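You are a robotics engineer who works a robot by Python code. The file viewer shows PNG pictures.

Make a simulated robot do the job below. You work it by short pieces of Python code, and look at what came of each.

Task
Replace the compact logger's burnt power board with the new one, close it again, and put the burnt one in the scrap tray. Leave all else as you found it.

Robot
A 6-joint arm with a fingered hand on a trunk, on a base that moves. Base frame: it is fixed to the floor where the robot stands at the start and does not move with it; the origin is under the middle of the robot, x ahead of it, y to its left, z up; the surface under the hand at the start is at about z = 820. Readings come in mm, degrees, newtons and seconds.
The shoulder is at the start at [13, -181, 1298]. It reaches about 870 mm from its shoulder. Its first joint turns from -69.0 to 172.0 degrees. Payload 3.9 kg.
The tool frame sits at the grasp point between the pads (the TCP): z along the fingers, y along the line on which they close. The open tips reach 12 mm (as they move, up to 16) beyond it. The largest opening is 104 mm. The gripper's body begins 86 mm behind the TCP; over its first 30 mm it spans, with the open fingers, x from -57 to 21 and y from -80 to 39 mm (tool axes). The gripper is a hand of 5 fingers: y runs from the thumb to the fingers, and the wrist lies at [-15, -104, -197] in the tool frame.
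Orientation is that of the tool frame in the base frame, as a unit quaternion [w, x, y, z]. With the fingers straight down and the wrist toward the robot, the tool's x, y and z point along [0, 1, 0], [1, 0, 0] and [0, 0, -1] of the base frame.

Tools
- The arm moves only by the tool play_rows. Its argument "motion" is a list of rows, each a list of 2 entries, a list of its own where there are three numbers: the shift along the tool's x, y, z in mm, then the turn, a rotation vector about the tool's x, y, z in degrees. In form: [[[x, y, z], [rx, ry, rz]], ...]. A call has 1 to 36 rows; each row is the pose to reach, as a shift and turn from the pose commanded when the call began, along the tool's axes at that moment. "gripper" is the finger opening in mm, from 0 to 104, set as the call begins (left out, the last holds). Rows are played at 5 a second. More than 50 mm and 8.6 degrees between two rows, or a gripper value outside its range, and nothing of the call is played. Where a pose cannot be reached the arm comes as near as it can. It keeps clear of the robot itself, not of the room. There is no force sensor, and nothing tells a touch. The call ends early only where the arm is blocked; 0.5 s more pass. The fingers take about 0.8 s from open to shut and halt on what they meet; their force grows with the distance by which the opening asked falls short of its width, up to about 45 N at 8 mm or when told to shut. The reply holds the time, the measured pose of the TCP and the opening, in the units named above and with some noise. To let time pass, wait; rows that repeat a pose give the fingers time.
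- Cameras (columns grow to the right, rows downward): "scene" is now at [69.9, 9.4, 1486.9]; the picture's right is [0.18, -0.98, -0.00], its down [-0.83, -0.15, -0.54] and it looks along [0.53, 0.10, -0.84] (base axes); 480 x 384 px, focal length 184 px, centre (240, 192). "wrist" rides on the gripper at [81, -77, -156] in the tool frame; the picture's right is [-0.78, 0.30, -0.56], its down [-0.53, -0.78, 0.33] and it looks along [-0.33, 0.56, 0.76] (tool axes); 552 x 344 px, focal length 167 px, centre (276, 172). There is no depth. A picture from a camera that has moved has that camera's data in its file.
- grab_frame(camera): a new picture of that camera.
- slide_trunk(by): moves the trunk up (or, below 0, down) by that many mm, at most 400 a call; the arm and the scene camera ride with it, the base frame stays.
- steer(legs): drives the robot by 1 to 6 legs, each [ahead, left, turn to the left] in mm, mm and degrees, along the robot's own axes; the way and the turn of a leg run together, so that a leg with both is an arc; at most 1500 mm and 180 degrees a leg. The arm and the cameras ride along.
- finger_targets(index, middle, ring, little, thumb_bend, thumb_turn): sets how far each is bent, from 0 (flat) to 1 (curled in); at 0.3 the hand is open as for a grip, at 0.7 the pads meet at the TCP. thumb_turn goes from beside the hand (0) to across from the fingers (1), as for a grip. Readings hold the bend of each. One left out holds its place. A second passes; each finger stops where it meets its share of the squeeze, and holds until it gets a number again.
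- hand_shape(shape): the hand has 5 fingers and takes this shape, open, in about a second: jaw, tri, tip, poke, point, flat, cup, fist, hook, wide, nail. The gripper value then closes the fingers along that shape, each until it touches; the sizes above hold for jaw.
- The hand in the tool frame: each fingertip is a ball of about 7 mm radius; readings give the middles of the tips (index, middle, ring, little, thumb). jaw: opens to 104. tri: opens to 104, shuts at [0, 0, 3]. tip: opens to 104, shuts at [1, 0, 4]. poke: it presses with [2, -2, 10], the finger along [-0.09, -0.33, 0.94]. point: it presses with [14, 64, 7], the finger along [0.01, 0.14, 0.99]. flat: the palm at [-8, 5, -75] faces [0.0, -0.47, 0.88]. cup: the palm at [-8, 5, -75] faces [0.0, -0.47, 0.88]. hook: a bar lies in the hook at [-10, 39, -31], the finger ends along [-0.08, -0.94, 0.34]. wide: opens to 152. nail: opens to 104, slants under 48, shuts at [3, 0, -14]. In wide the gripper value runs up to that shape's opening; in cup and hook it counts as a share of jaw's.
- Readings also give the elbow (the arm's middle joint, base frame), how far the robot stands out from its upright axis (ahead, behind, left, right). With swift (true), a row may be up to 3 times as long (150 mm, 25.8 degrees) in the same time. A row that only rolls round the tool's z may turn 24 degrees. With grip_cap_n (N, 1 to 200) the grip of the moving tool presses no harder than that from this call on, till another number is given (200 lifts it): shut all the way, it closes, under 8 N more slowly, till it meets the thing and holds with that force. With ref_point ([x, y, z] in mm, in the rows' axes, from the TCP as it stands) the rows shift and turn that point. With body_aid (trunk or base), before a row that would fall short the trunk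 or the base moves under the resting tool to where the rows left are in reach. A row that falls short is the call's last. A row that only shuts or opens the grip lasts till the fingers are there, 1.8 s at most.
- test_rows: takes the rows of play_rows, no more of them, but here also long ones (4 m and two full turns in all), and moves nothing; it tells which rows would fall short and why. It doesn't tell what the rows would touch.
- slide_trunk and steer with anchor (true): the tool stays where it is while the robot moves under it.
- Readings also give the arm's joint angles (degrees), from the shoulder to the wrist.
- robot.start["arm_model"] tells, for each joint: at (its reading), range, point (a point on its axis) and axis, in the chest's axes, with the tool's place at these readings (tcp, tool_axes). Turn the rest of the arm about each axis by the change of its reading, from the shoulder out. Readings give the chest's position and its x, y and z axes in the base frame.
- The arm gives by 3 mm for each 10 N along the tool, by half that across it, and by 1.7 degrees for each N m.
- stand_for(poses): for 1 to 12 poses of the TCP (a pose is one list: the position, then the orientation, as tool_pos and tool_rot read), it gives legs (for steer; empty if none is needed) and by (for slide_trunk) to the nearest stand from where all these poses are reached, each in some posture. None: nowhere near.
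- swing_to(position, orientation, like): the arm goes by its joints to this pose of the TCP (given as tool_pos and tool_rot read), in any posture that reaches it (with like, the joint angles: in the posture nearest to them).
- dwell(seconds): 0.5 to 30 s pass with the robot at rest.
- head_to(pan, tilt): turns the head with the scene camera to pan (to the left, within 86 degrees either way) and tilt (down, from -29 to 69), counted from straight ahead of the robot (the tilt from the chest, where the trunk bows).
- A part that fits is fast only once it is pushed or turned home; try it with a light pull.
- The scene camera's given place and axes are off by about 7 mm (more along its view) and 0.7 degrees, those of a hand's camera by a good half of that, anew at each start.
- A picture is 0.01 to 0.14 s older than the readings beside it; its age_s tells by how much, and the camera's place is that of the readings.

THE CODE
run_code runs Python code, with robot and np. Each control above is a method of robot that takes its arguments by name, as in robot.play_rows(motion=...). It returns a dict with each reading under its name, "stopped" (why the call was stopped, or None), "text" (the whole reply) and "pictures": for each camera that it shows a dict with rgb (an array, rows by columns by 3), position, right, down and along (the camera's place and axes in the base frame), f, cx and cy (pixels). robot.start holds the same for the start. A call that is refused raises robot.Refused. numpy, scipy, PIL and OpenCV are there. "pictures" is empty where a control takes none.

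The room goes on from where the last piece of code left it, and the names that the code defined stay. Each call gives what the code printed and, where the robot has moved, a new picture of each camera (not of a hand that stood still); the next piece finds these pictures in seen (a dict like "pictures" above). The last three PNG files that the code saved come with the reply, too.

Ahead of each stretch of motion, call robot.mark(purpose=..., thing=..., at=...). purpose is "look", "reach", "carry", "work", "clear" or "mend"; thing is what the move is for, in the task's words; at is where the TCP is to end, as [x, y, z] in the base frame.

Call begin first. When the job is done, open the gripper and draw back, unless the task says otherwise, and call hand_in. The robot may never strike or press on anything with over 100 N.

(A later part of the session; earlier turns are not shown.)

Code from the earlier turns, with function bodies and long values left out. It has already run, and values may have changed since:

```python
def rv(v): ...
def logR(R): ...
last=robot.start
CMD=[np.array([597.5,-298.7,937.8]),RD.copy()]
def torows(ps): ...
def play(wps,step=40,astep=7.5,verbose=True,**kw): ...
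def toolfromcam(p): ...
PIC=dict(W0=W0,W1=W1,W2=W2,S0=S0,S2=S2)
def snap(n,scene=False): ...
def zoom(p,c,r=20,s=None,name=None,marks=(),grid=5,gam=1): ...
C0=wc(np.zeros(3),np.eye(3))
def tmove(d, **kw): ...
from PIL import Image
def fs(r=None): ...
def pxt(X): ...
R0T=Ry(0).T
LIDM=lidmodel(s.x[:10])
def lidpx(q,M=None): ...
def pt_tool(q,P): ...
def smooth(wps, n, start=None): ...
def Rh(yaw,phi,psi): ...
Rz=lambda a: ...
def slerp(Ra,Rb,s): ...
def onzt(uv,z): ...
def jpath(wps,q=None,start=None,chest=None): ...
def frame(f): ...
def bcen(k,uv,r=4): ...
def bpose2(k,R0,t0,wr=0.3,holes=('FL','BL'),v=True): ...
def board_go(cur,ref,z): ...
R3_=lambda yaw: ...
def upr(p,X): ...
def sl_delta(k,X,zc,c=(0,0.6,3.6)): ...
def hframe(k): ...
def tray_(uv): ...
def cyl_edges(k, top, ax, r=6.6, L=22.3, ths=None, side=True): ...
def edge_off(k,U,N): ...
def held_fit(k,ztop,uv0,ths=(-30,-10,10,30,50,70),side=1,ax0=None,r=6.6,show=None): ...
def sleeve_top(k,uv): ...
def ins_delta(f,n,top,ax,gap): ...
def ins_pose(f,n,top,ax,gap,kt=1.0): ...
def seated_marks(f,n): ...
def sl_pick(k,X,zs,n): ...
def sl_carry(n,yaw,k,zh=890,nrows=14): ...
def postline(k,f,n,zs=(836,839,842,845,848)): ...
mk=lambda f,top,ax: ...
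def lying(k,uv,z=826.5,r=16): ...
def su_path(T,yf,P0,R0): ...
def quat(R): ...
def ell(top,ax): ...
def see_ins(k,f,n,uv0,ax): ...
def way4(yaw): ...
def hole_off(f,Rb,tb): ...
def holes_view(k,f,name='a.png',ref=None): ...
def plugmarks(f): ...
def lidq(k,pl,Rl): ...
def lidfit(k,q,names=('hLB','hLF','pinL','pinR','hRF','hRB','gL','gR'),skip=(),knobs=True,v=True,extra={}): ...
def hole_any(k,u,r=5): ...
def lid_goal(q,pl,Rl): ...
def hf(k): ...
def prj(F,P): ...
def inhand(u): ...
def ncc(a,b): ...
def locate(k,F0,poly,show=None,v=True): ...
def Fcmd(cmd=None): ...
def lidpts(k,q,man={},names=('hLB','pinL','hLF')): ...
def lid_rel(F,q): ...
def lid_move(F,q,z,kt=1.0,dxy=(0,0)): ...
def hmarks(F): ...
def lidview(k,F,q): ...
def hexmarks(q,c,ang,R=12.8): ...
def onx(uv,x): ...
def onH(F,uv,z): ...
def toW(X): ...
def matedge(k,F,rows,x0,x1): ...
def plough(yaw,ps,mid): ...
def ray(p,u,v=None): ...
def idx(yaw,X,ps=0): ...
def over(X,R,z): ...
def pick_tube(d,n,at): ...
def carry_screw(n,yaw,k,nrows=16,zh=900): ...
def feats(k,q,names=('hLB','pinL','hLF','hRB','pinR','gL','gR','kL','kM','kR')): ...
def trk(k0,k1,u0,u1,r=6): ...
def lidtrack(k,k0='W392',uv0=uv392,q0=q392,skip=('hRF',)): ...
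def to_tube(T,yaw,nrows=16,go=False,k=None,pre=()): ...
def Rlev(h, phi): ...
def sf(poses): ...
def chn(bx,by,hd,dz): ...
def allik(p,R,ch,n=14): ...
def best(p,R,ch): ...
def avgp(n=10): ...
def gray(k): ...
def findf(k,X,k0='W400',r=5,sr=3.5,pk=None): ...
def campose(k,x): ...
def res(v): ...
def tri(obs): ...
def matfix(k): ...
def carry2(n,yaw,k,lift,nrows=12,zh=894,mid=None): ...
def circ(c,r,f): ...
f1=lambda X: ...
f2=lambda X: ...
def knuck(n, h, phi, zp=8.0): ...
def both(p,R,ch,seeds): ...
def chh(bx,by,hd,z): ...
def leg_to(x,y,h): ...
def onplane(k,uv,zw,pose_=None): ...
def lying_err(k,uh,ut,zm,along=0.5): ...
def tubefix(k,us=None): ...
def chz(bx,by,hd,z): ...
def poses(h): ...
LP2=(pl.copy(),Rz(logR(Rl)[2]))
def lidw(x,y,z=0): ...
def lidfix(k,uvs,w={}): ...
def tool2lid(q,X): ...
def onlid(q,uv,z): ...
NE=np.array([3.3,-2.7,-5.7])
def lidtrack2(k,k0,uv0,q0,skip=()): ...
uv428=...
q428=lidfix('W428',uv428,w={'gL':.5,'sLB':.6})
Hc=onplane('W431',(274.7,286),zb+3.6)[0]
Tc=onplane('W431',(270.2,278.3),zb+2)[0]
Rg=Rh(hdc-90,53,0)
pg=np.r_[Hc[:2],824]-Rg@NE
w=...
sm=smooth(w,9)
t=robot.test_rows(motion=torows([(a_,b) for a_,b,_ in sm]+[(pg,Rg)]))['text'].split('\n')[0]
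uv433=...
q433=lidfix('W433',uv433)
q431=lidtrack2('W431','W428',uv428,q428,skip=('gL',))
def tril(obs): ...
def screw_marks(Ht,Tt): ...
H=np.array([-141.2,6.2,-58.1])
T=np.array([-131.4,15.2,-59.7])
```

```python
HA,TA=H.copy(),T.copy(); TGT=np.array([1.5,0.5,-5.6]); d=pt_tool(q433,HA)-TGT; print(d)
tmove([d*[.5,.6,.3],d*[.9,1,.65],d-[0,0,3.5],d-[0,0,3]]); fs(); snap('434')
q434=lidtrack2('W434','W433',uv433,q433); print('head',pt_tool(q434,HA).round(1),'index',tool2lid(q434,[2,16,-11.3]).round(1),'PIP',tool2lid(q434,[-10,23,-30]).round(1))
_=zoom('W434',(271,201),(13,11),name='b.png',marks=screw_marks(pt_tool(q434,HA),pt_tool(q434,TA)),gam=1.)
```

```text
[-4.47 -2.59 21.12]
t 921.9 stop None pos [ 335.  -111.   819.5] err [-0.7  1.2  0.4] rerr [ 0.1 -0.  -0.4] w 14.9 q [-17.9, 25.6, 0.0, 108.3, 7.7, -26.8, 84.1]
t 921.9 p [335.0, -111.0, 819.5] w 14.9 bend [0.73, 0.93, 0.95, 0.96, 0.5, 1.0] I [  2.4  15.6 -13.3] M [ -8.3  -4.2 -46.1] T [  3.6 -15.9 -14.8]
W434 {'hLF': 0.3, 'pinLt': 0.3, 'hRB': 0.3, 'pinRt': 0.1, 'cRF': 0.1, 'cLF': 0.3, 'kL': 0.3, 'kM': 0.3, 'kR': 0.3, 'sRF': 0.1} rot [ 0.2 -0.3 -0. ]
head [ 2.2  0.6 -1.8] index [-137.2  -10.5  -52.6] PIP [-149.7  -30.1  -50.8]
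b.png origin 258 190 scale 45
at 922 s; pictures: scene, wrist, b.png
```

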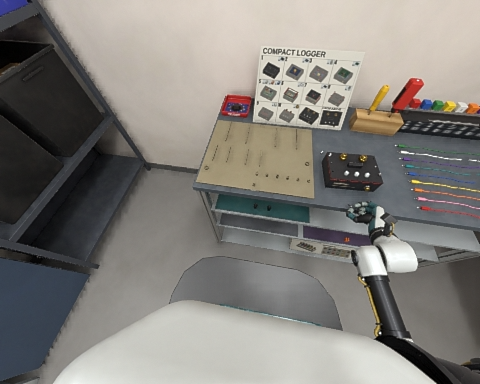

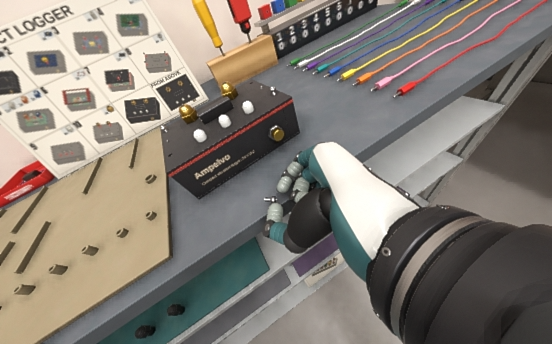

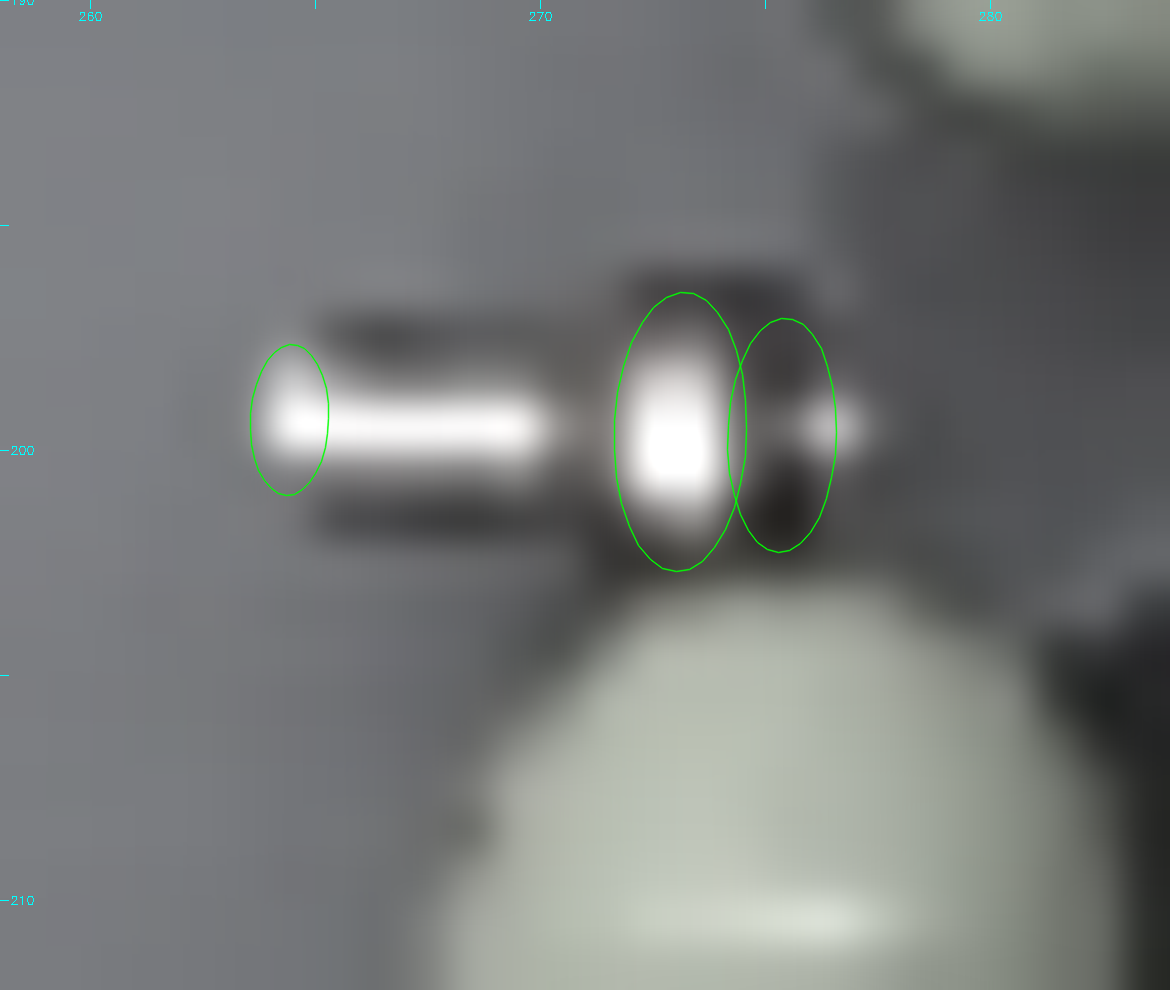

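```python
tmove([(0.5,0,2.2),(0.8,0,3.8)]); fs(); snap('435')
q435=lidtrack2('W435','W433',uv433,q433); print('head',pt_tool(q435,HA).round(1),'index',tool2lid(q435,[2,16,-11.3]).round(1))
_=zoom('W435',(273,199),(13,11),name='b.png',marks=screw_marks(pt_tool(q435,HA),pt_tool(q435,TA)),gam=1.)
```

```text
t 922.5 stop None pos [ 335.1 -110.7  819. ] err [-3.2 -0.9  1.6] rerr [-0.3 -0.  -0.5] w 15.1 q [-17.6, 25.0, 0.0, 108.1, 7.1, -27.1, 83.9]
t 922.5 p [335.1, -110.7, 819.0] w 15.1 bend [0.73, 0.93, 0.95, 0.96, 0.5, 1.0] I [  2.4  15.6 -13.3] M [ -8.3  -4.2 -46.1] T [  3.6 -15.9 -14.8]
W435 {'hLF': 0.1, 'pinLt': 0.2, 'hRB': 0.4, 'pinRt': 0.1, 'cRF': 0.2, 'cLF': 0.2, 'kL': 0.1, 'kM': 0.2, 'kR': 0.4, 'sRF': 0.1} rot [ 0.3 -0.4 -0. ]
head [ 2.2  0.7 -2.2] index [-137.   -10.2  -52.7]
b.png origin 260 188 scale 45
at 923 s; pictures: scene, wrist, b.png
```

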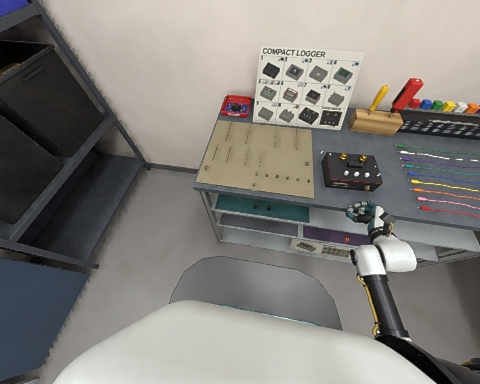

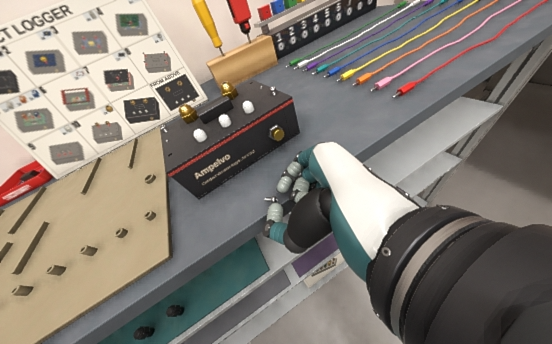

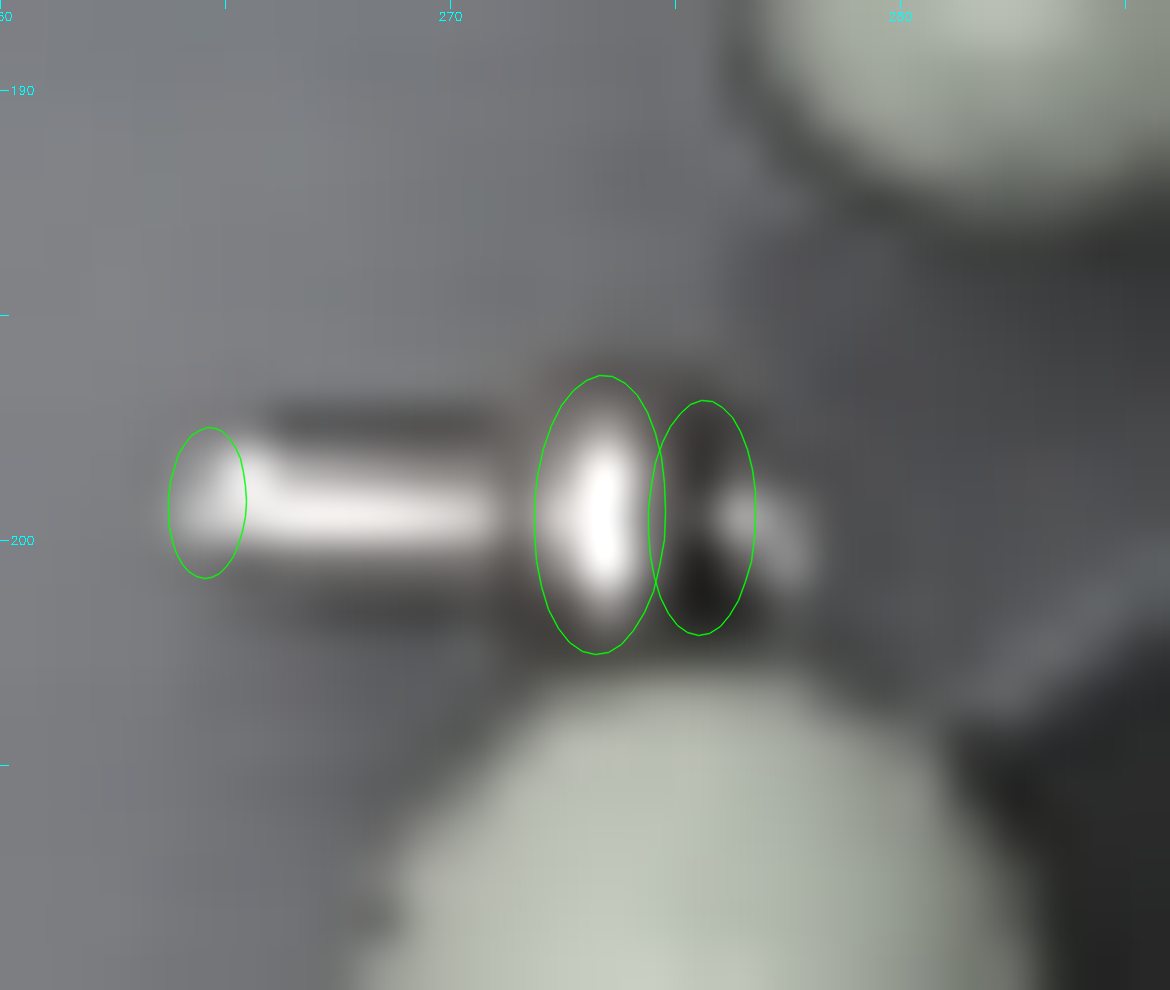

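```python
pt,Rt=toolfromcam(PIC['W431']); LW=(pt+Rt@q431[:3],Rt@R0T@rv(q431[3:])); print(LW[0],logR(LW[1]))
E=[onlid(q431,u,-61.7) for u in ((200,289.5),(274,292.3),(340,295))]; print(np.round(E,1))
e0=E[1]; ed=(E[2]-E[0]); ed/=np.linalg.norm(ed); en=np.cross([0,0,1],ed); en*=np.sign(en[0])
K={'I':(2,16,-11.3),'Ic':(2,10,-11.3),'T':(2,-15,-12.8),'Tc':(2,-9,-12.8),'mPIP':(-10,23,-30),'mDIP':(-10,1,-31),'rPIP':(-27,22,-35),'rDIP':(-27,0,-38),'lPIP':(-43,17,-46),'lDIP':(-40,-1,-47)}
def kn(Rl_,pl_):
    o={}
    for n,X in K.items():
        Y=pl_+Rl_@np.array(X,float)-e0; a,b=Y@en,Y[2]; o[n]=(round(a),round(b),round(float(np.hypot(min(a,0),max(b,0)))-8,1))
    return o
Rtl=rv(q435[3:]).T@R0T.T; ptl=tool2lid(q435,[0,0,0]); print('now',kn(Rtl,ptl))
ax=(TA-HA); ax[2]=0; ax/=np.linalg.norm(ax)
for dphi,roll in ((0,0),(4,6),(8,0),(8,6),(5,10),(0,12)):
    Rn=rv(ax*-roll)@Rtl@rv([0,-dphi,0]); pn=HA-Rn@TGT; print(dphi,roll,kn(Rn,pn))
```

```text
[ 475.45 -112.88  879.89] [-0.01 -0.02  2.84]
[[-144.3  105.6  -61.7]
 [-148.8    4.5  -61.7]
 [-155.5 -137.4  -61.7]]
now {'I': (12, 9, 1.0), 'Ic': (8, 9, 1.0), 'T': (-9, 10, 5.6), 'Tc': (-5, 10, 3.2), 'mPIP': (1, 11, 2.8), 'mDIP': (-15, 11, 10.5), 'rPIP': (-10, 0, 2.4), 'rDIP': (-27, 2, 19.1), 'lPIP': (-27, -6, 19.4), 'lDIP': (-39, -3, 30.8)}
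0 0 {'I': (15, 7, -0.5), 'Ic': (11, 7, -0.5), 'T': (-7, 8, 2.9), 'Tc': (-3, 8, 0.8), 'mPIP': (3, 9, 1.3), 'mDIP': (-12, 10, 7.7), 'rPIP': (-8, -1, -0.1), 'rDIP': (-25, 1, 16.6), 'lPIP': (-25, -7, 16.9), 'lDIP': (-36, -4, 28.3)}
4 6 {'I': (15, 9, 1.3), 'Ic': (11, 9, 0.7), 'T': (-7, 7, 1.9), 'Tc': (-3, 8, 0.2), 'mPIP': (3, 13, 5.3), 'mDIP': (-12, 12, 9.0), 'rPIP': (-8, 4, 0.8), 'rDIP': (-25, 3, 16.8), 'lPIP': (-25, -2, 16.9), 'lDIP': (-36, -1, 28.3)}
8 0 {'I': (15, 8, 0.0), 'Ic': (11, 8, 0.0), 'T': (-6, 9, 3.1), 'Tc': (-2, 9, 1.4), 'mPIP': (4, 13, 4.9), 'mDIP': (-11, 14, 9.7), 'rPIP': (-8, 5, 1.3), 'rDIP': (-25, 7, 17.4), 'lPIP': (-26, 1, 17.6), 'lDIP': (-37, 4, 28.9)}
8 6 {'I': (15, 10, 1.6), 'Ic': (11, 9, 1.0), 'T': (-7, 7, 2.0), 'Tc': (-3, 8, 0.5), 'mPIP': (3, 15, 7.1), 'mDIP': (-12, 13, 10.1), 'rPIP': (-8, 7, 2.6), 'rDIP': (-25, 6, 17.6), 'lPIP': (-25, 3, 17.6), 'lDIP': (-37, 3, 28.9)}
5 10 {'I': (14, 10, 2.4), 'Ic': (10, 9, 1.4), 'T': (-7, 6, 1.3), 'Tc': (-3, 7, -0.3), 'mPIP': (3, 15, 7.1), 'mDIP': (-13, 12, 9.5), 'rPIP': (-8, 6, 2.0), 'rDIP': (-25, 4, 17.0), 'lPIP': (-25, 0, 16.9), 'lDIP': (-36, 0, 28.3)}
0 12 {'I': (14, 11, 2.6), 'Ic': (10, 9, 1.3), 'T': (-7, 5, 0.9), 'Tc': (-3, 6, -0.9), 'mPIP': (2, 14, 5.6), 'mDIP': (-13, 10, 8.2), 'rPIP': (-8, 3, 0.1), 'rDIP': (-24, 0, 16.1), 'lPIP': (-24, -4, 15.5), 'lDIP': (-35, -5, 27.1)}
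at 923 s; pictures: none, as the robot has not moved
```

```python
TGT=np.array([1.7,1.0,-5.6])
Rn=Rz(-3)@rv(ax*-6)@Rtl@rv([0,-9,0]); pn=HA-Rn@TGT; print(kn(Rn,pn))
# relative move from the measured (camera) pose, applied to the pose commanded before the blocked step
pt,Rt=toolfromcam(PIC['W434']); Rl434=rv(q434[3:]).T@R0T.T; p434=tool2lid(q434,[0,0,0])
Cb=(CMD[0]-CMD[1]@np.array([0.8,0,3.8]),CMD[1].copy())
def rel(Cb,Rl_,pl_,Rn,pn): return Cb[0]+Cb[1]@(Rl_.T@(pn-pl_)),Cb[1]@(Rl_.T@Rn)
tp,tR=rel(Cb,Rl434,p434,Rn,pn); back=tR[:,2]
play([(tp-back*5+[0,0,1],slerp(CMD[1],tR,.5)),(tp-back*4.5,tR),(tp-back*2.5,tR),(tp-back*1.5,tR)]); fs(); snap('436')
q436=lidtrack2('W436','W433',uv433,q433); print('head',pt_tool(q436,HA).round(1),kn(rv(q436[3:]).T@R0T.T,tool2lid(q436,[0,0,0])))
_=zoom('W436',(273,199),(13,11),name='b.png',marks=screw_marks(pt_tool(q436,HA),pt_tool(q436,TA)),gam=1.)
```

```text
{'I': (14, 9, 1.5), 'Ic': (10, 9, 0.8), 'T': (-7, 7, 1.9), 'Tc': (-3, 8, 0.4), 'mPIP': (1, 15, 7.3), 'mDIP': (-13, 14, 11.1), 'rPIP': (-11, 7, 5.1), 'rDIP': (-27, 7, 19.5), 'lPIP': (-29, 3, 20.9), 'lDIP': (-39, 4, 31.4)}
t 923.8 stop None pos [ 337.4 -111.6  818.4] err [ 0.4 -0.3  0.7] rerr [ 0.   0.  -0.1] w 15.1 q [-15.9, 18.8, 0.0, 109.5, -7.0, -34.9, 82.3]
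t 923.8 p [337.4, -111.6, 818.4] w 15.1 bend [0.73, 0.93, 0.95, 0.96, 0.5, 1.0] I [  2.4  15.6 -13.3] M [ -8.3  -4.2 -46.1] T [  3.6 -15.9 -14.8]
W436 {'hLF': 0.1, 'pinLt': 0.0, 'hRB': 0.1, 'pinRt': 0.2, 'cRF': 0.1, 'kL': 0.4, 'kM': 0.2, 'kR': 0.5, 'sRF': 0.3} rot [-0.  -0.  -0.1]
head [ 1.   2.2 -4.5] {'I': (13, 11, 2.7), 'Ic': (9, 10, 2.0), 'T': (-8, 8, 3.4), 'Tc': (-4, 9, 1.9), 'mPIP': (0, 17, 8.5), 'mDIP': (-14, 15, 12.6), 'rPIP': (-12, 8, 6.6), 'rDIP': (-28, 8, 20.8), 'lPIP': (-30, 5, 22.1), 'lDIP': (-40, 5, 32.5)}
b.png origin 260 188 scale 45
at 924 s; pictures: scene, wrist, b.png
```

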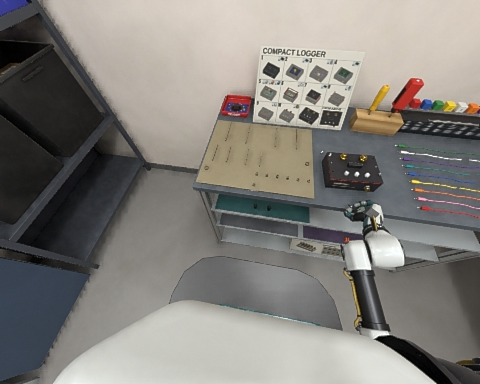

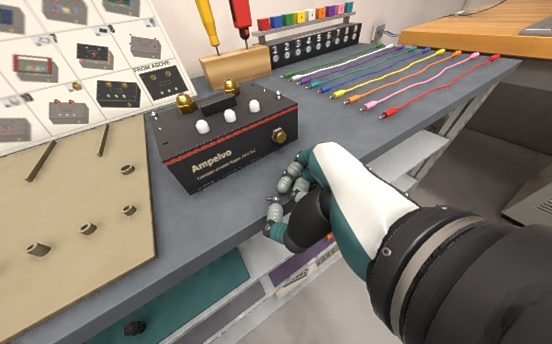

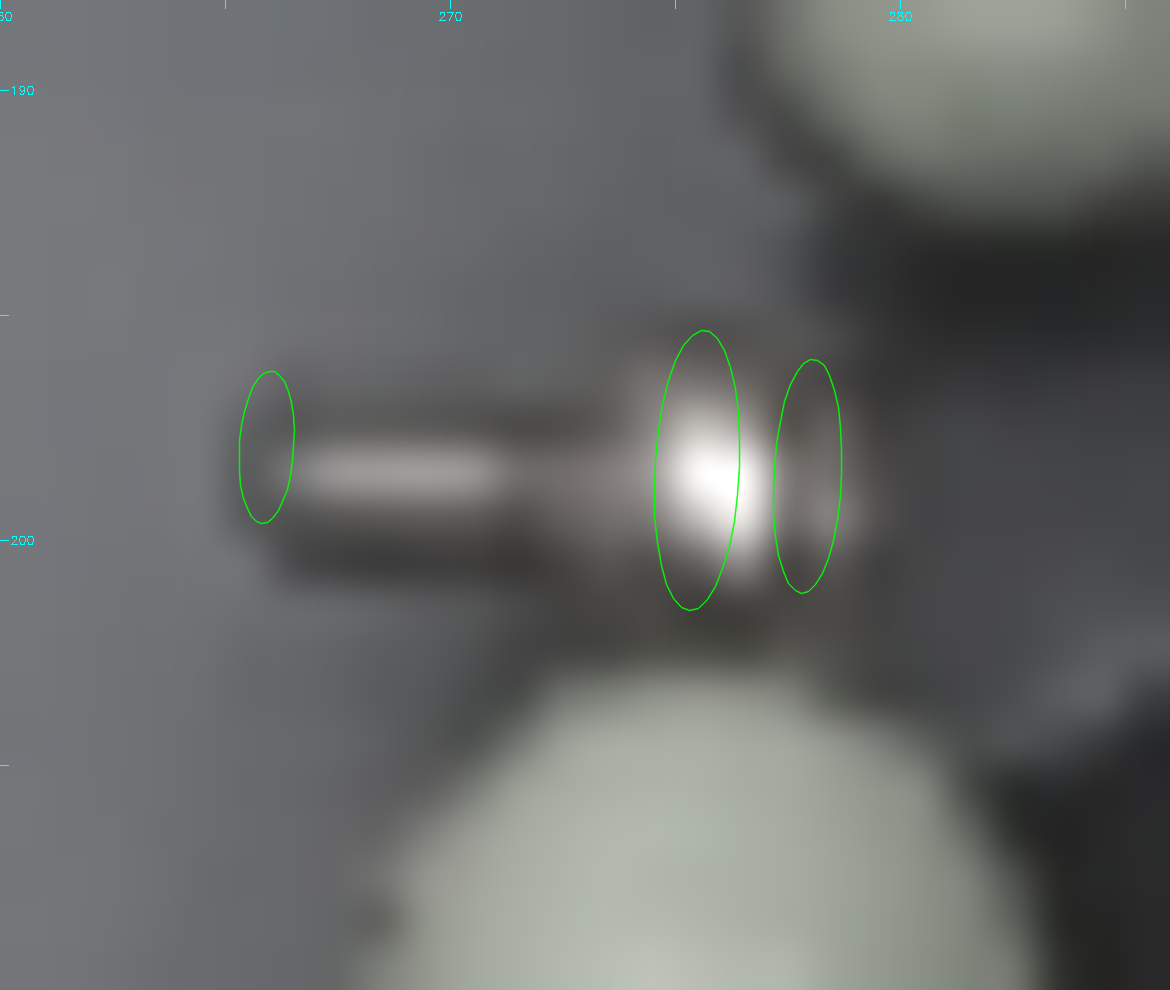

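```python
tmove([(-0.5,0.5,0.9)]); snap('437a'); q437=lidtrack2('W437a','W433',uv433,q433); print('head',pt_tool(q437,HA).round(1))
tmove([(0,0,0)]*5,gripper=0,grip_cap_n=2); fs(); snap('437b')
Image.fromarray(np.hstack([zoom(k,(273,199),(13,12),s=24,gam=1,marks=screw_marks(pt_tool(q437,HA),pt_tool(q437,TA))[::2]) for k in ('W437a','W437b')])).save('a.png')
```

```text
t 924.3 stop None pos [ 336.9 -110.3  817.1] err [-0.7  1.3  0.3] rerr [ 0.   0.  -0.1] w 15.1 q [-15.7, 18.8, 0.0, 109.2, -7.0, -34.7, 82.3]
W437a {'hLF': 0.2, 'pinLt': 0.2, 'hRB': 0.2, 'pinRt': 0.1, 'cRF': 0.1, 'kL': 0.7, 'kM': 0.6, 'kR': 0.7, 'sRF': 0.3} rot [-0.  -0.1 -0.1]
head [ 2.   1.7 -5.2]
t 926.1 stop None pos [ 337.  -110.4  817.1] err [-0.6  1.2  0.3] rerr [ 0.   0.  -0.1] w 2.8 q [-15.7, 18.8, 0.0, 109.2, -6.9, -34.7, 82.3]
t 926.1 p [337.0, -110.4, 817.1] w 2.8 bend [0.75, 0.95, 0.97, 0.98, 0.5, 1.0] I [  2.8   6.7 -14.8] M [ -8.8  -3.9 -51.9] T [  3.  -11.2 -15.5]
at 926 s; pictures: scene, wrist, a.png
```

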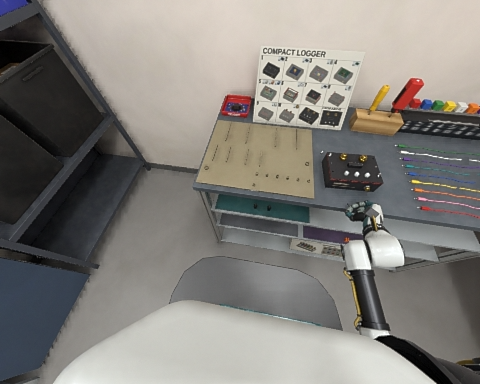

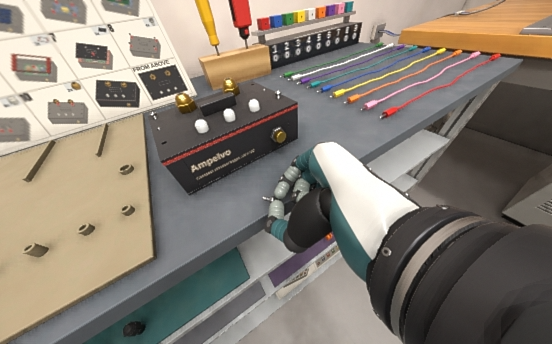

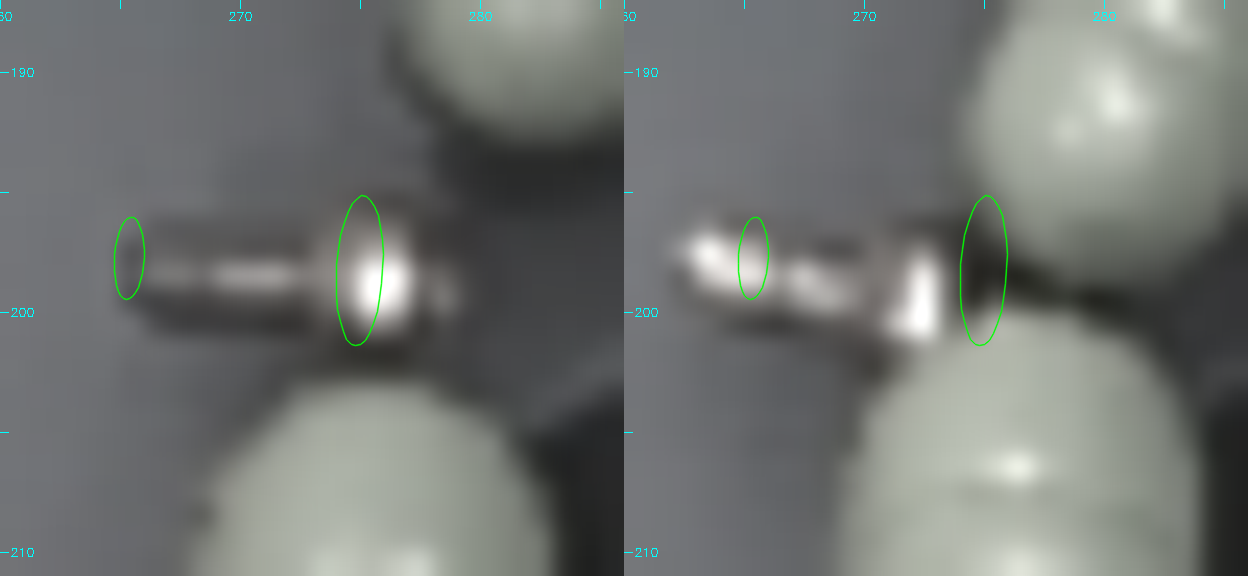

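```python
R=CMD[1].copy(); p0=CMD[0].copy()
play([(p0+[0,0,2],R),(p0+[1,0.5,5],R),(p0+[2.5,1.5,7],R)]); fs(); snap('438')
Image.fromarray(np.hstack([zoom(k,(271,199),(13,12),s=24,gam=1) for k in ('W437b','W438')])).save('a.png')
```

```text
t 927.1 stop None pos [ 340.5 -109.1  824.9] err [0.4 1.  1.1] rerr [ 0.   0.  -0.1] w 2.7 q [-15.2, 18.8, 0.0, 110.4, -6.4, -36.5, 81.7]
t 927.1 p [340.5, -109.1, 824.9] w 2.7 bend [0.76, 0.95, 0.98, 0.98, 0.5, 1.0] I [  2.8   6.7 -14.8] M [ -8.8  -3.9 -51.9] T [  3.  -11.2 -15.5]
at 927 s; pictures: scene, wrist, a.png
```

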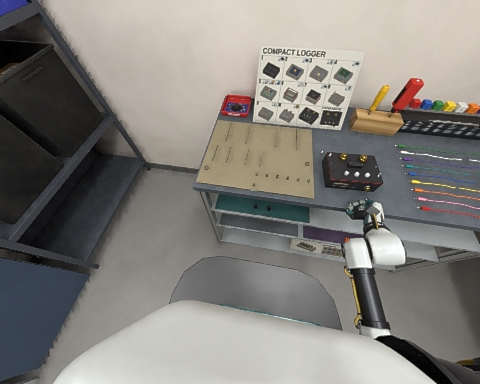

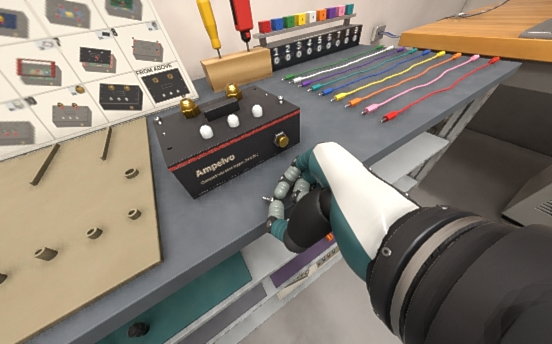

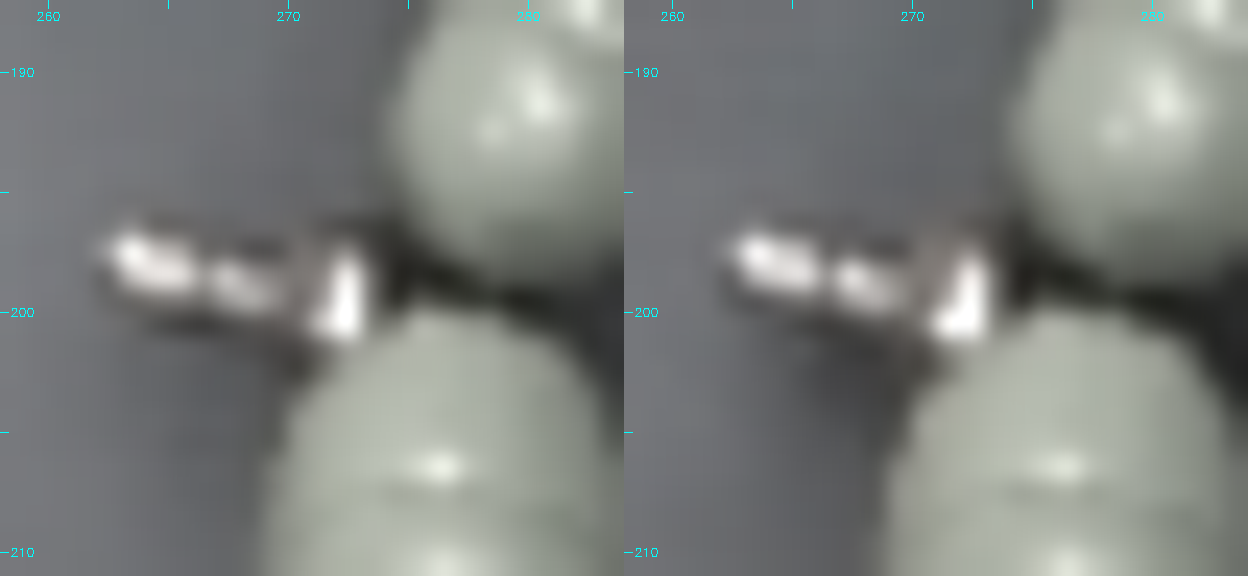

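```python
def ony(uv,y):
    a=C0['position']; d=onzt(uv,0)-a; return a+d*(y-a[1])/d[1]
Tb=onlid(q437,(262.9,197.7),-61.7+2); print('tip if on bench',pt_tool(q437,Tb).round(1))
for y in (-2.6,-1.6,-0.6):
    Hh=ony((272.8,199.5),y); Tt=ony((262.9,197.7),y); print(y,Hh.round(1),Tt.round(1),np.linalg.norm(Tt-Hh).round(1),np.degrees(np.arctan2((Tt-Hh)[0],(Tt-Hh)[2])).round(1))
Hh=ony((272.8,199.5),-1.6); Tt=ony((262.9,197.7),-1.6)
Image.fromarray(np.hstack([zoom('W438',(269,199),(10,9),s=33,gam=1,marks=m) for m in ([],screw_marks(Hh,Tt))])).save('a.png')
```

```text
tip if on bench [12.8 -0.5  7.1]
-2.6 [ 6.4 -2.6 -6.5] [14.6 -2.6  2.7] 12.4 42.0
-1.6 [ 5.4 -1.6 -4.5] [13.8 -1.6  4.8] 12.5 42.0
-0.6 [ 4.4 -0.6 -2.5] [12.9 -0.6  6.9] 12.7 42.0
at 927 s; pictures: a.png
```

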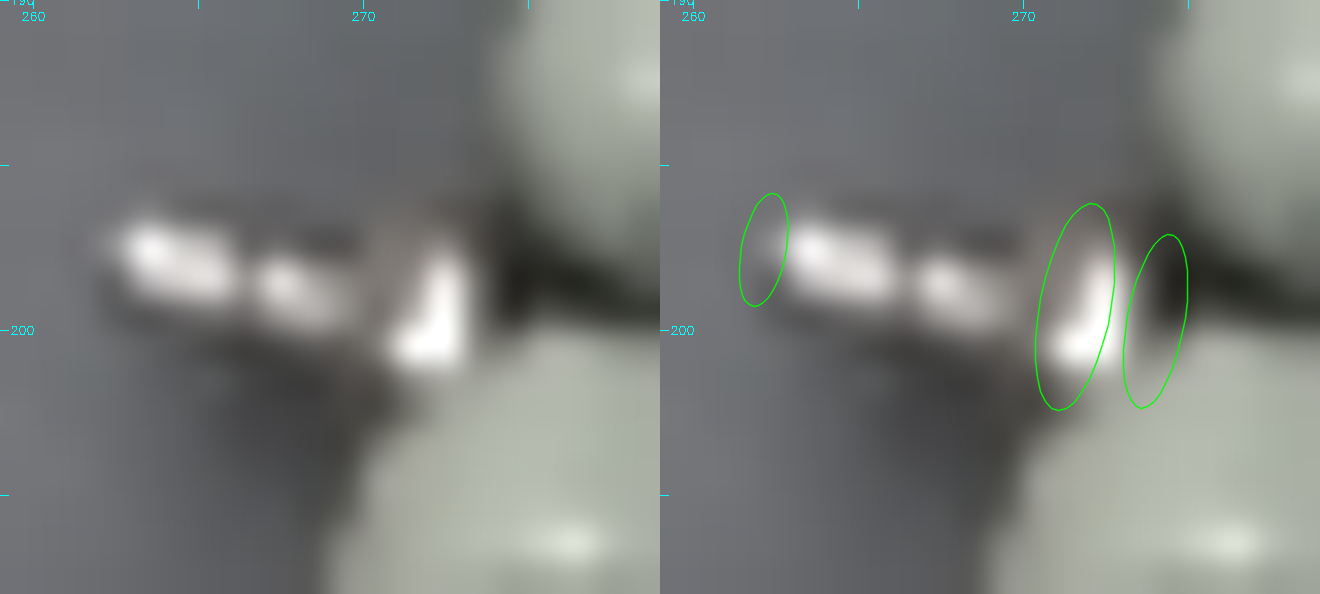

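```python
TIPT=ony((262.7,197.7),-1.1); print(TIPT)
pt,Rt=toolfromcam(PIC['W437a']); LW2=(pt+Rt@q437[:3],Rt@R0T@rv(q437[3:])); print(LW2[0],logR(LW2[1]))
LP2=(np.array([LW2[0][0],LW2[0][1],880.3]),Rz(2.9))
ch=(np.array(last['chest position']),np.array(last['chest axes']).T)
for n in ('LF','RB'):
    for yw in (-45,-15,15,45,65):
        R=Rh(yw,-28,0); p=lidw(*LIDM['h'+n][:2],6)-R@TIPT; print(n,yw,both(p,R,ch,([30,15,0,90,10,-90,0],)))
```

```text
[13.44 -1.1   6.09]
[ 478.17 -113.05  880.4 ] [0.01 0.   2.95]
LF -45 (10, [38, -13, 65, -55, -93, 35], 81)
LF -15 (10, [28, -13, 84, -45, -79, 4], 81)
LF 15 (16, [23, -7, 98, -19, -75, -27], 81)
LF 45 (28, [21, 5, 104, 14, -79, -51], 81)
LF 65 (32, [23, 13, 102, 36, -83, -66], 81)
RB -45 (16, [64, 5, 18, -43, -71, 43], 81)
RB -15 (31, [46, 8, 54, -26, -66, 5], 81)
RB 15 (37, [39, 14, 69, 3, -63, -29], 81)
RB 45 (46, [41, 23, 69, 35, -67, -64], 81)
RB 65 (41, [48, 26, 57, 52, -74, -89], 81)
at 927 s; pictures: none, as the robot has not moved
```

```python
R=Rh(-28,-28,0); tg=lidw(*LIDM['hRB'][:2],6.5)-R@TIPT; p0,R0=CMD[0].copy(),CMD[1].copy()
w=[(p0+[12,0,14],slerp(R0,R,.08)),(np.array([372,-116,875.]),slerp(R0,R,.28)),(np.array([395,-135,918.]),slerp(R0,R,.5)),(np.array([470,-180,924.]),slerp(R0,R,.85)),(tg+[-8,0,14],R),(tg,R)]
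o=jpath(w); print(max(x[0] for x in o),min(x[2] for x in o),[x[1] for x in o[::4]])
sm=smooth(w,19); t=robot.test_rows(motion=torows([(a_,b) for a_,b,_ in sm]+[(tg-[0,0,14],R)]))['text'].split('\n')[0]; print(t)
if t.startswith('every'):
    robot.mark(purpose='carry',thing='screw',at=(tg-[0,0,12]).round(1).tolist())
    play(sm,astep=8.4); fs(); snap('439',True)
    qq=lidq('W439',*LP2); U=lidpx(qq)
    _=zoom('W439',(235,235),(90,80),name='a.png',grid=10,marks=[U[n] for n in U],gam=.8)
    Image.fromarray(np.hstack([zoom(k,(267,199),(13,12),s=24,gam=.8) for k in ('W438','W439')])).save('b.png')
```

```text
0.0 (59, 'bench', 13) [[-11, 19, 112, -3, -45, 74], [5, 16, 114, -4, -74, 52], [24, 11, 98, -14, -86, 30], [41, 7, 69, -27, -80, 18]]
every row is in reach
t 932.1 stop None pos [ 527.6 -199.7  900.5] err [0.6 0.3 2. ] rerr [ 0.   0.2 -0.1] w 0.0 q [50.7, 5.8, 0.0, 45.6, -34.9, -70.3, 19.8]
t 932.1 p [527.6, -199.7, 900.5] w 0.0 bend [0.76, 0.95, 0.97, 0.98, 0.5, 1.0] I [  3.7   4.  -14. ] M [ -8.6  -3.5 -50.8] T [  2.2  -8.2 -15. ]
a.png origin 145 155 scale 6
at 932 s; pictures: scene, wrist, a.png, b.png
```

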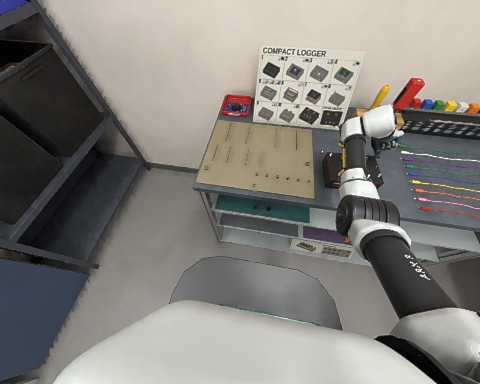

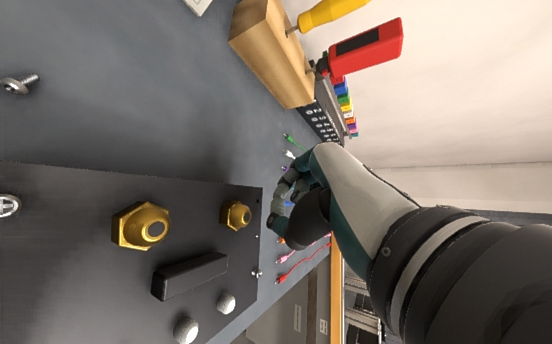

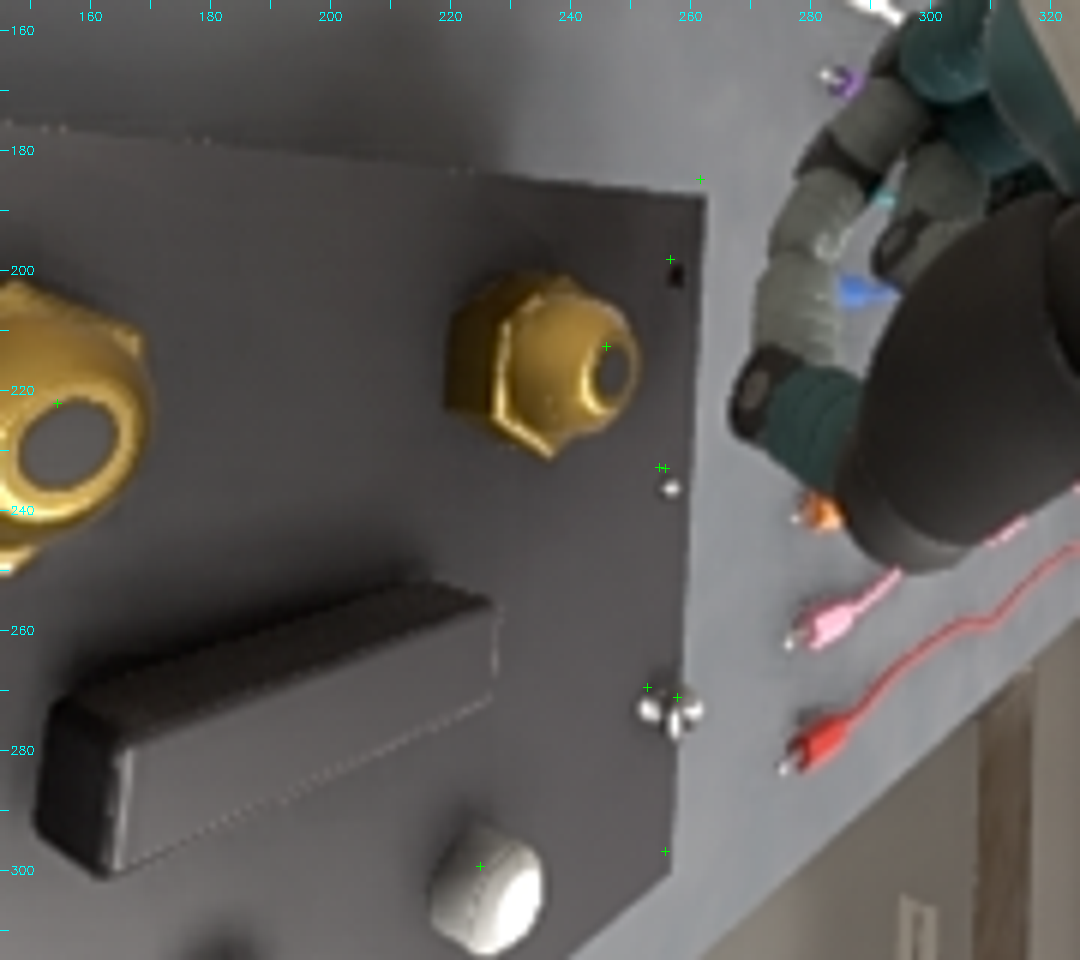

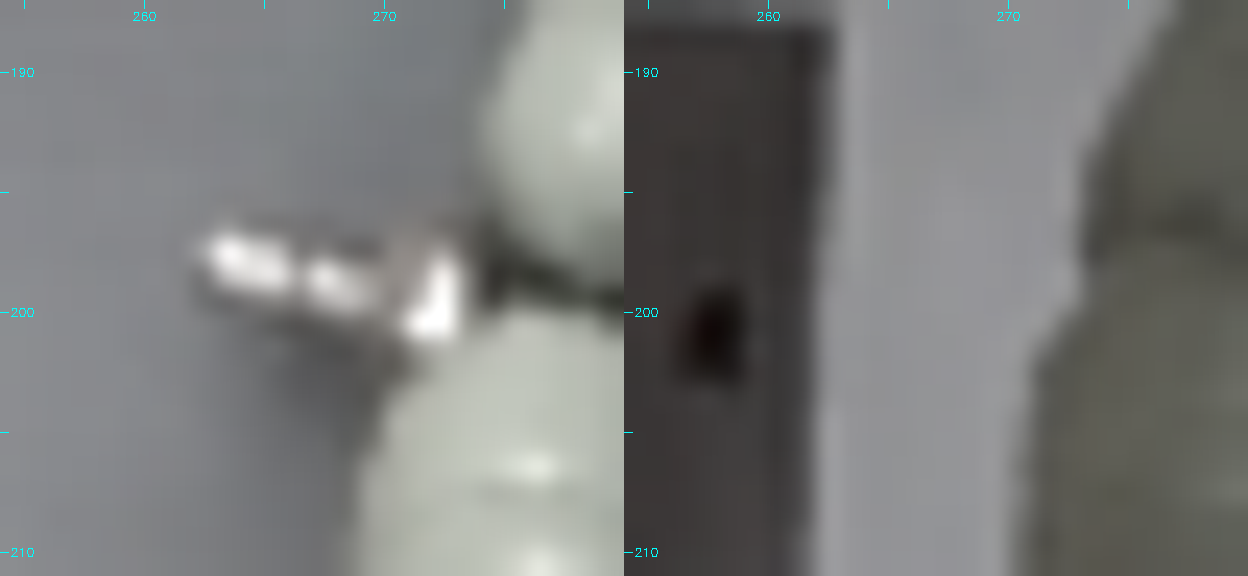

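```python
Image.fromarray(np.vstack([zoom(k,(370,185),(75,40),s=8,grid=10,gam=.8) for k in ('S433','S439')])).save('a.png')
Image.fromarray(np.vstack([zoom(k,(370,275),(110,55),s=6,grid=10,gam=.8) for k in ('S433','S439')])).save('b.png')
_=zoom('W439',(276,172),(276,172),s=3,name='c.png',grid=20,gam=.8)
```

```text
c.png origin 0 0 scale 3
at 932 s; pictures: a.png, b.png, c.png
```

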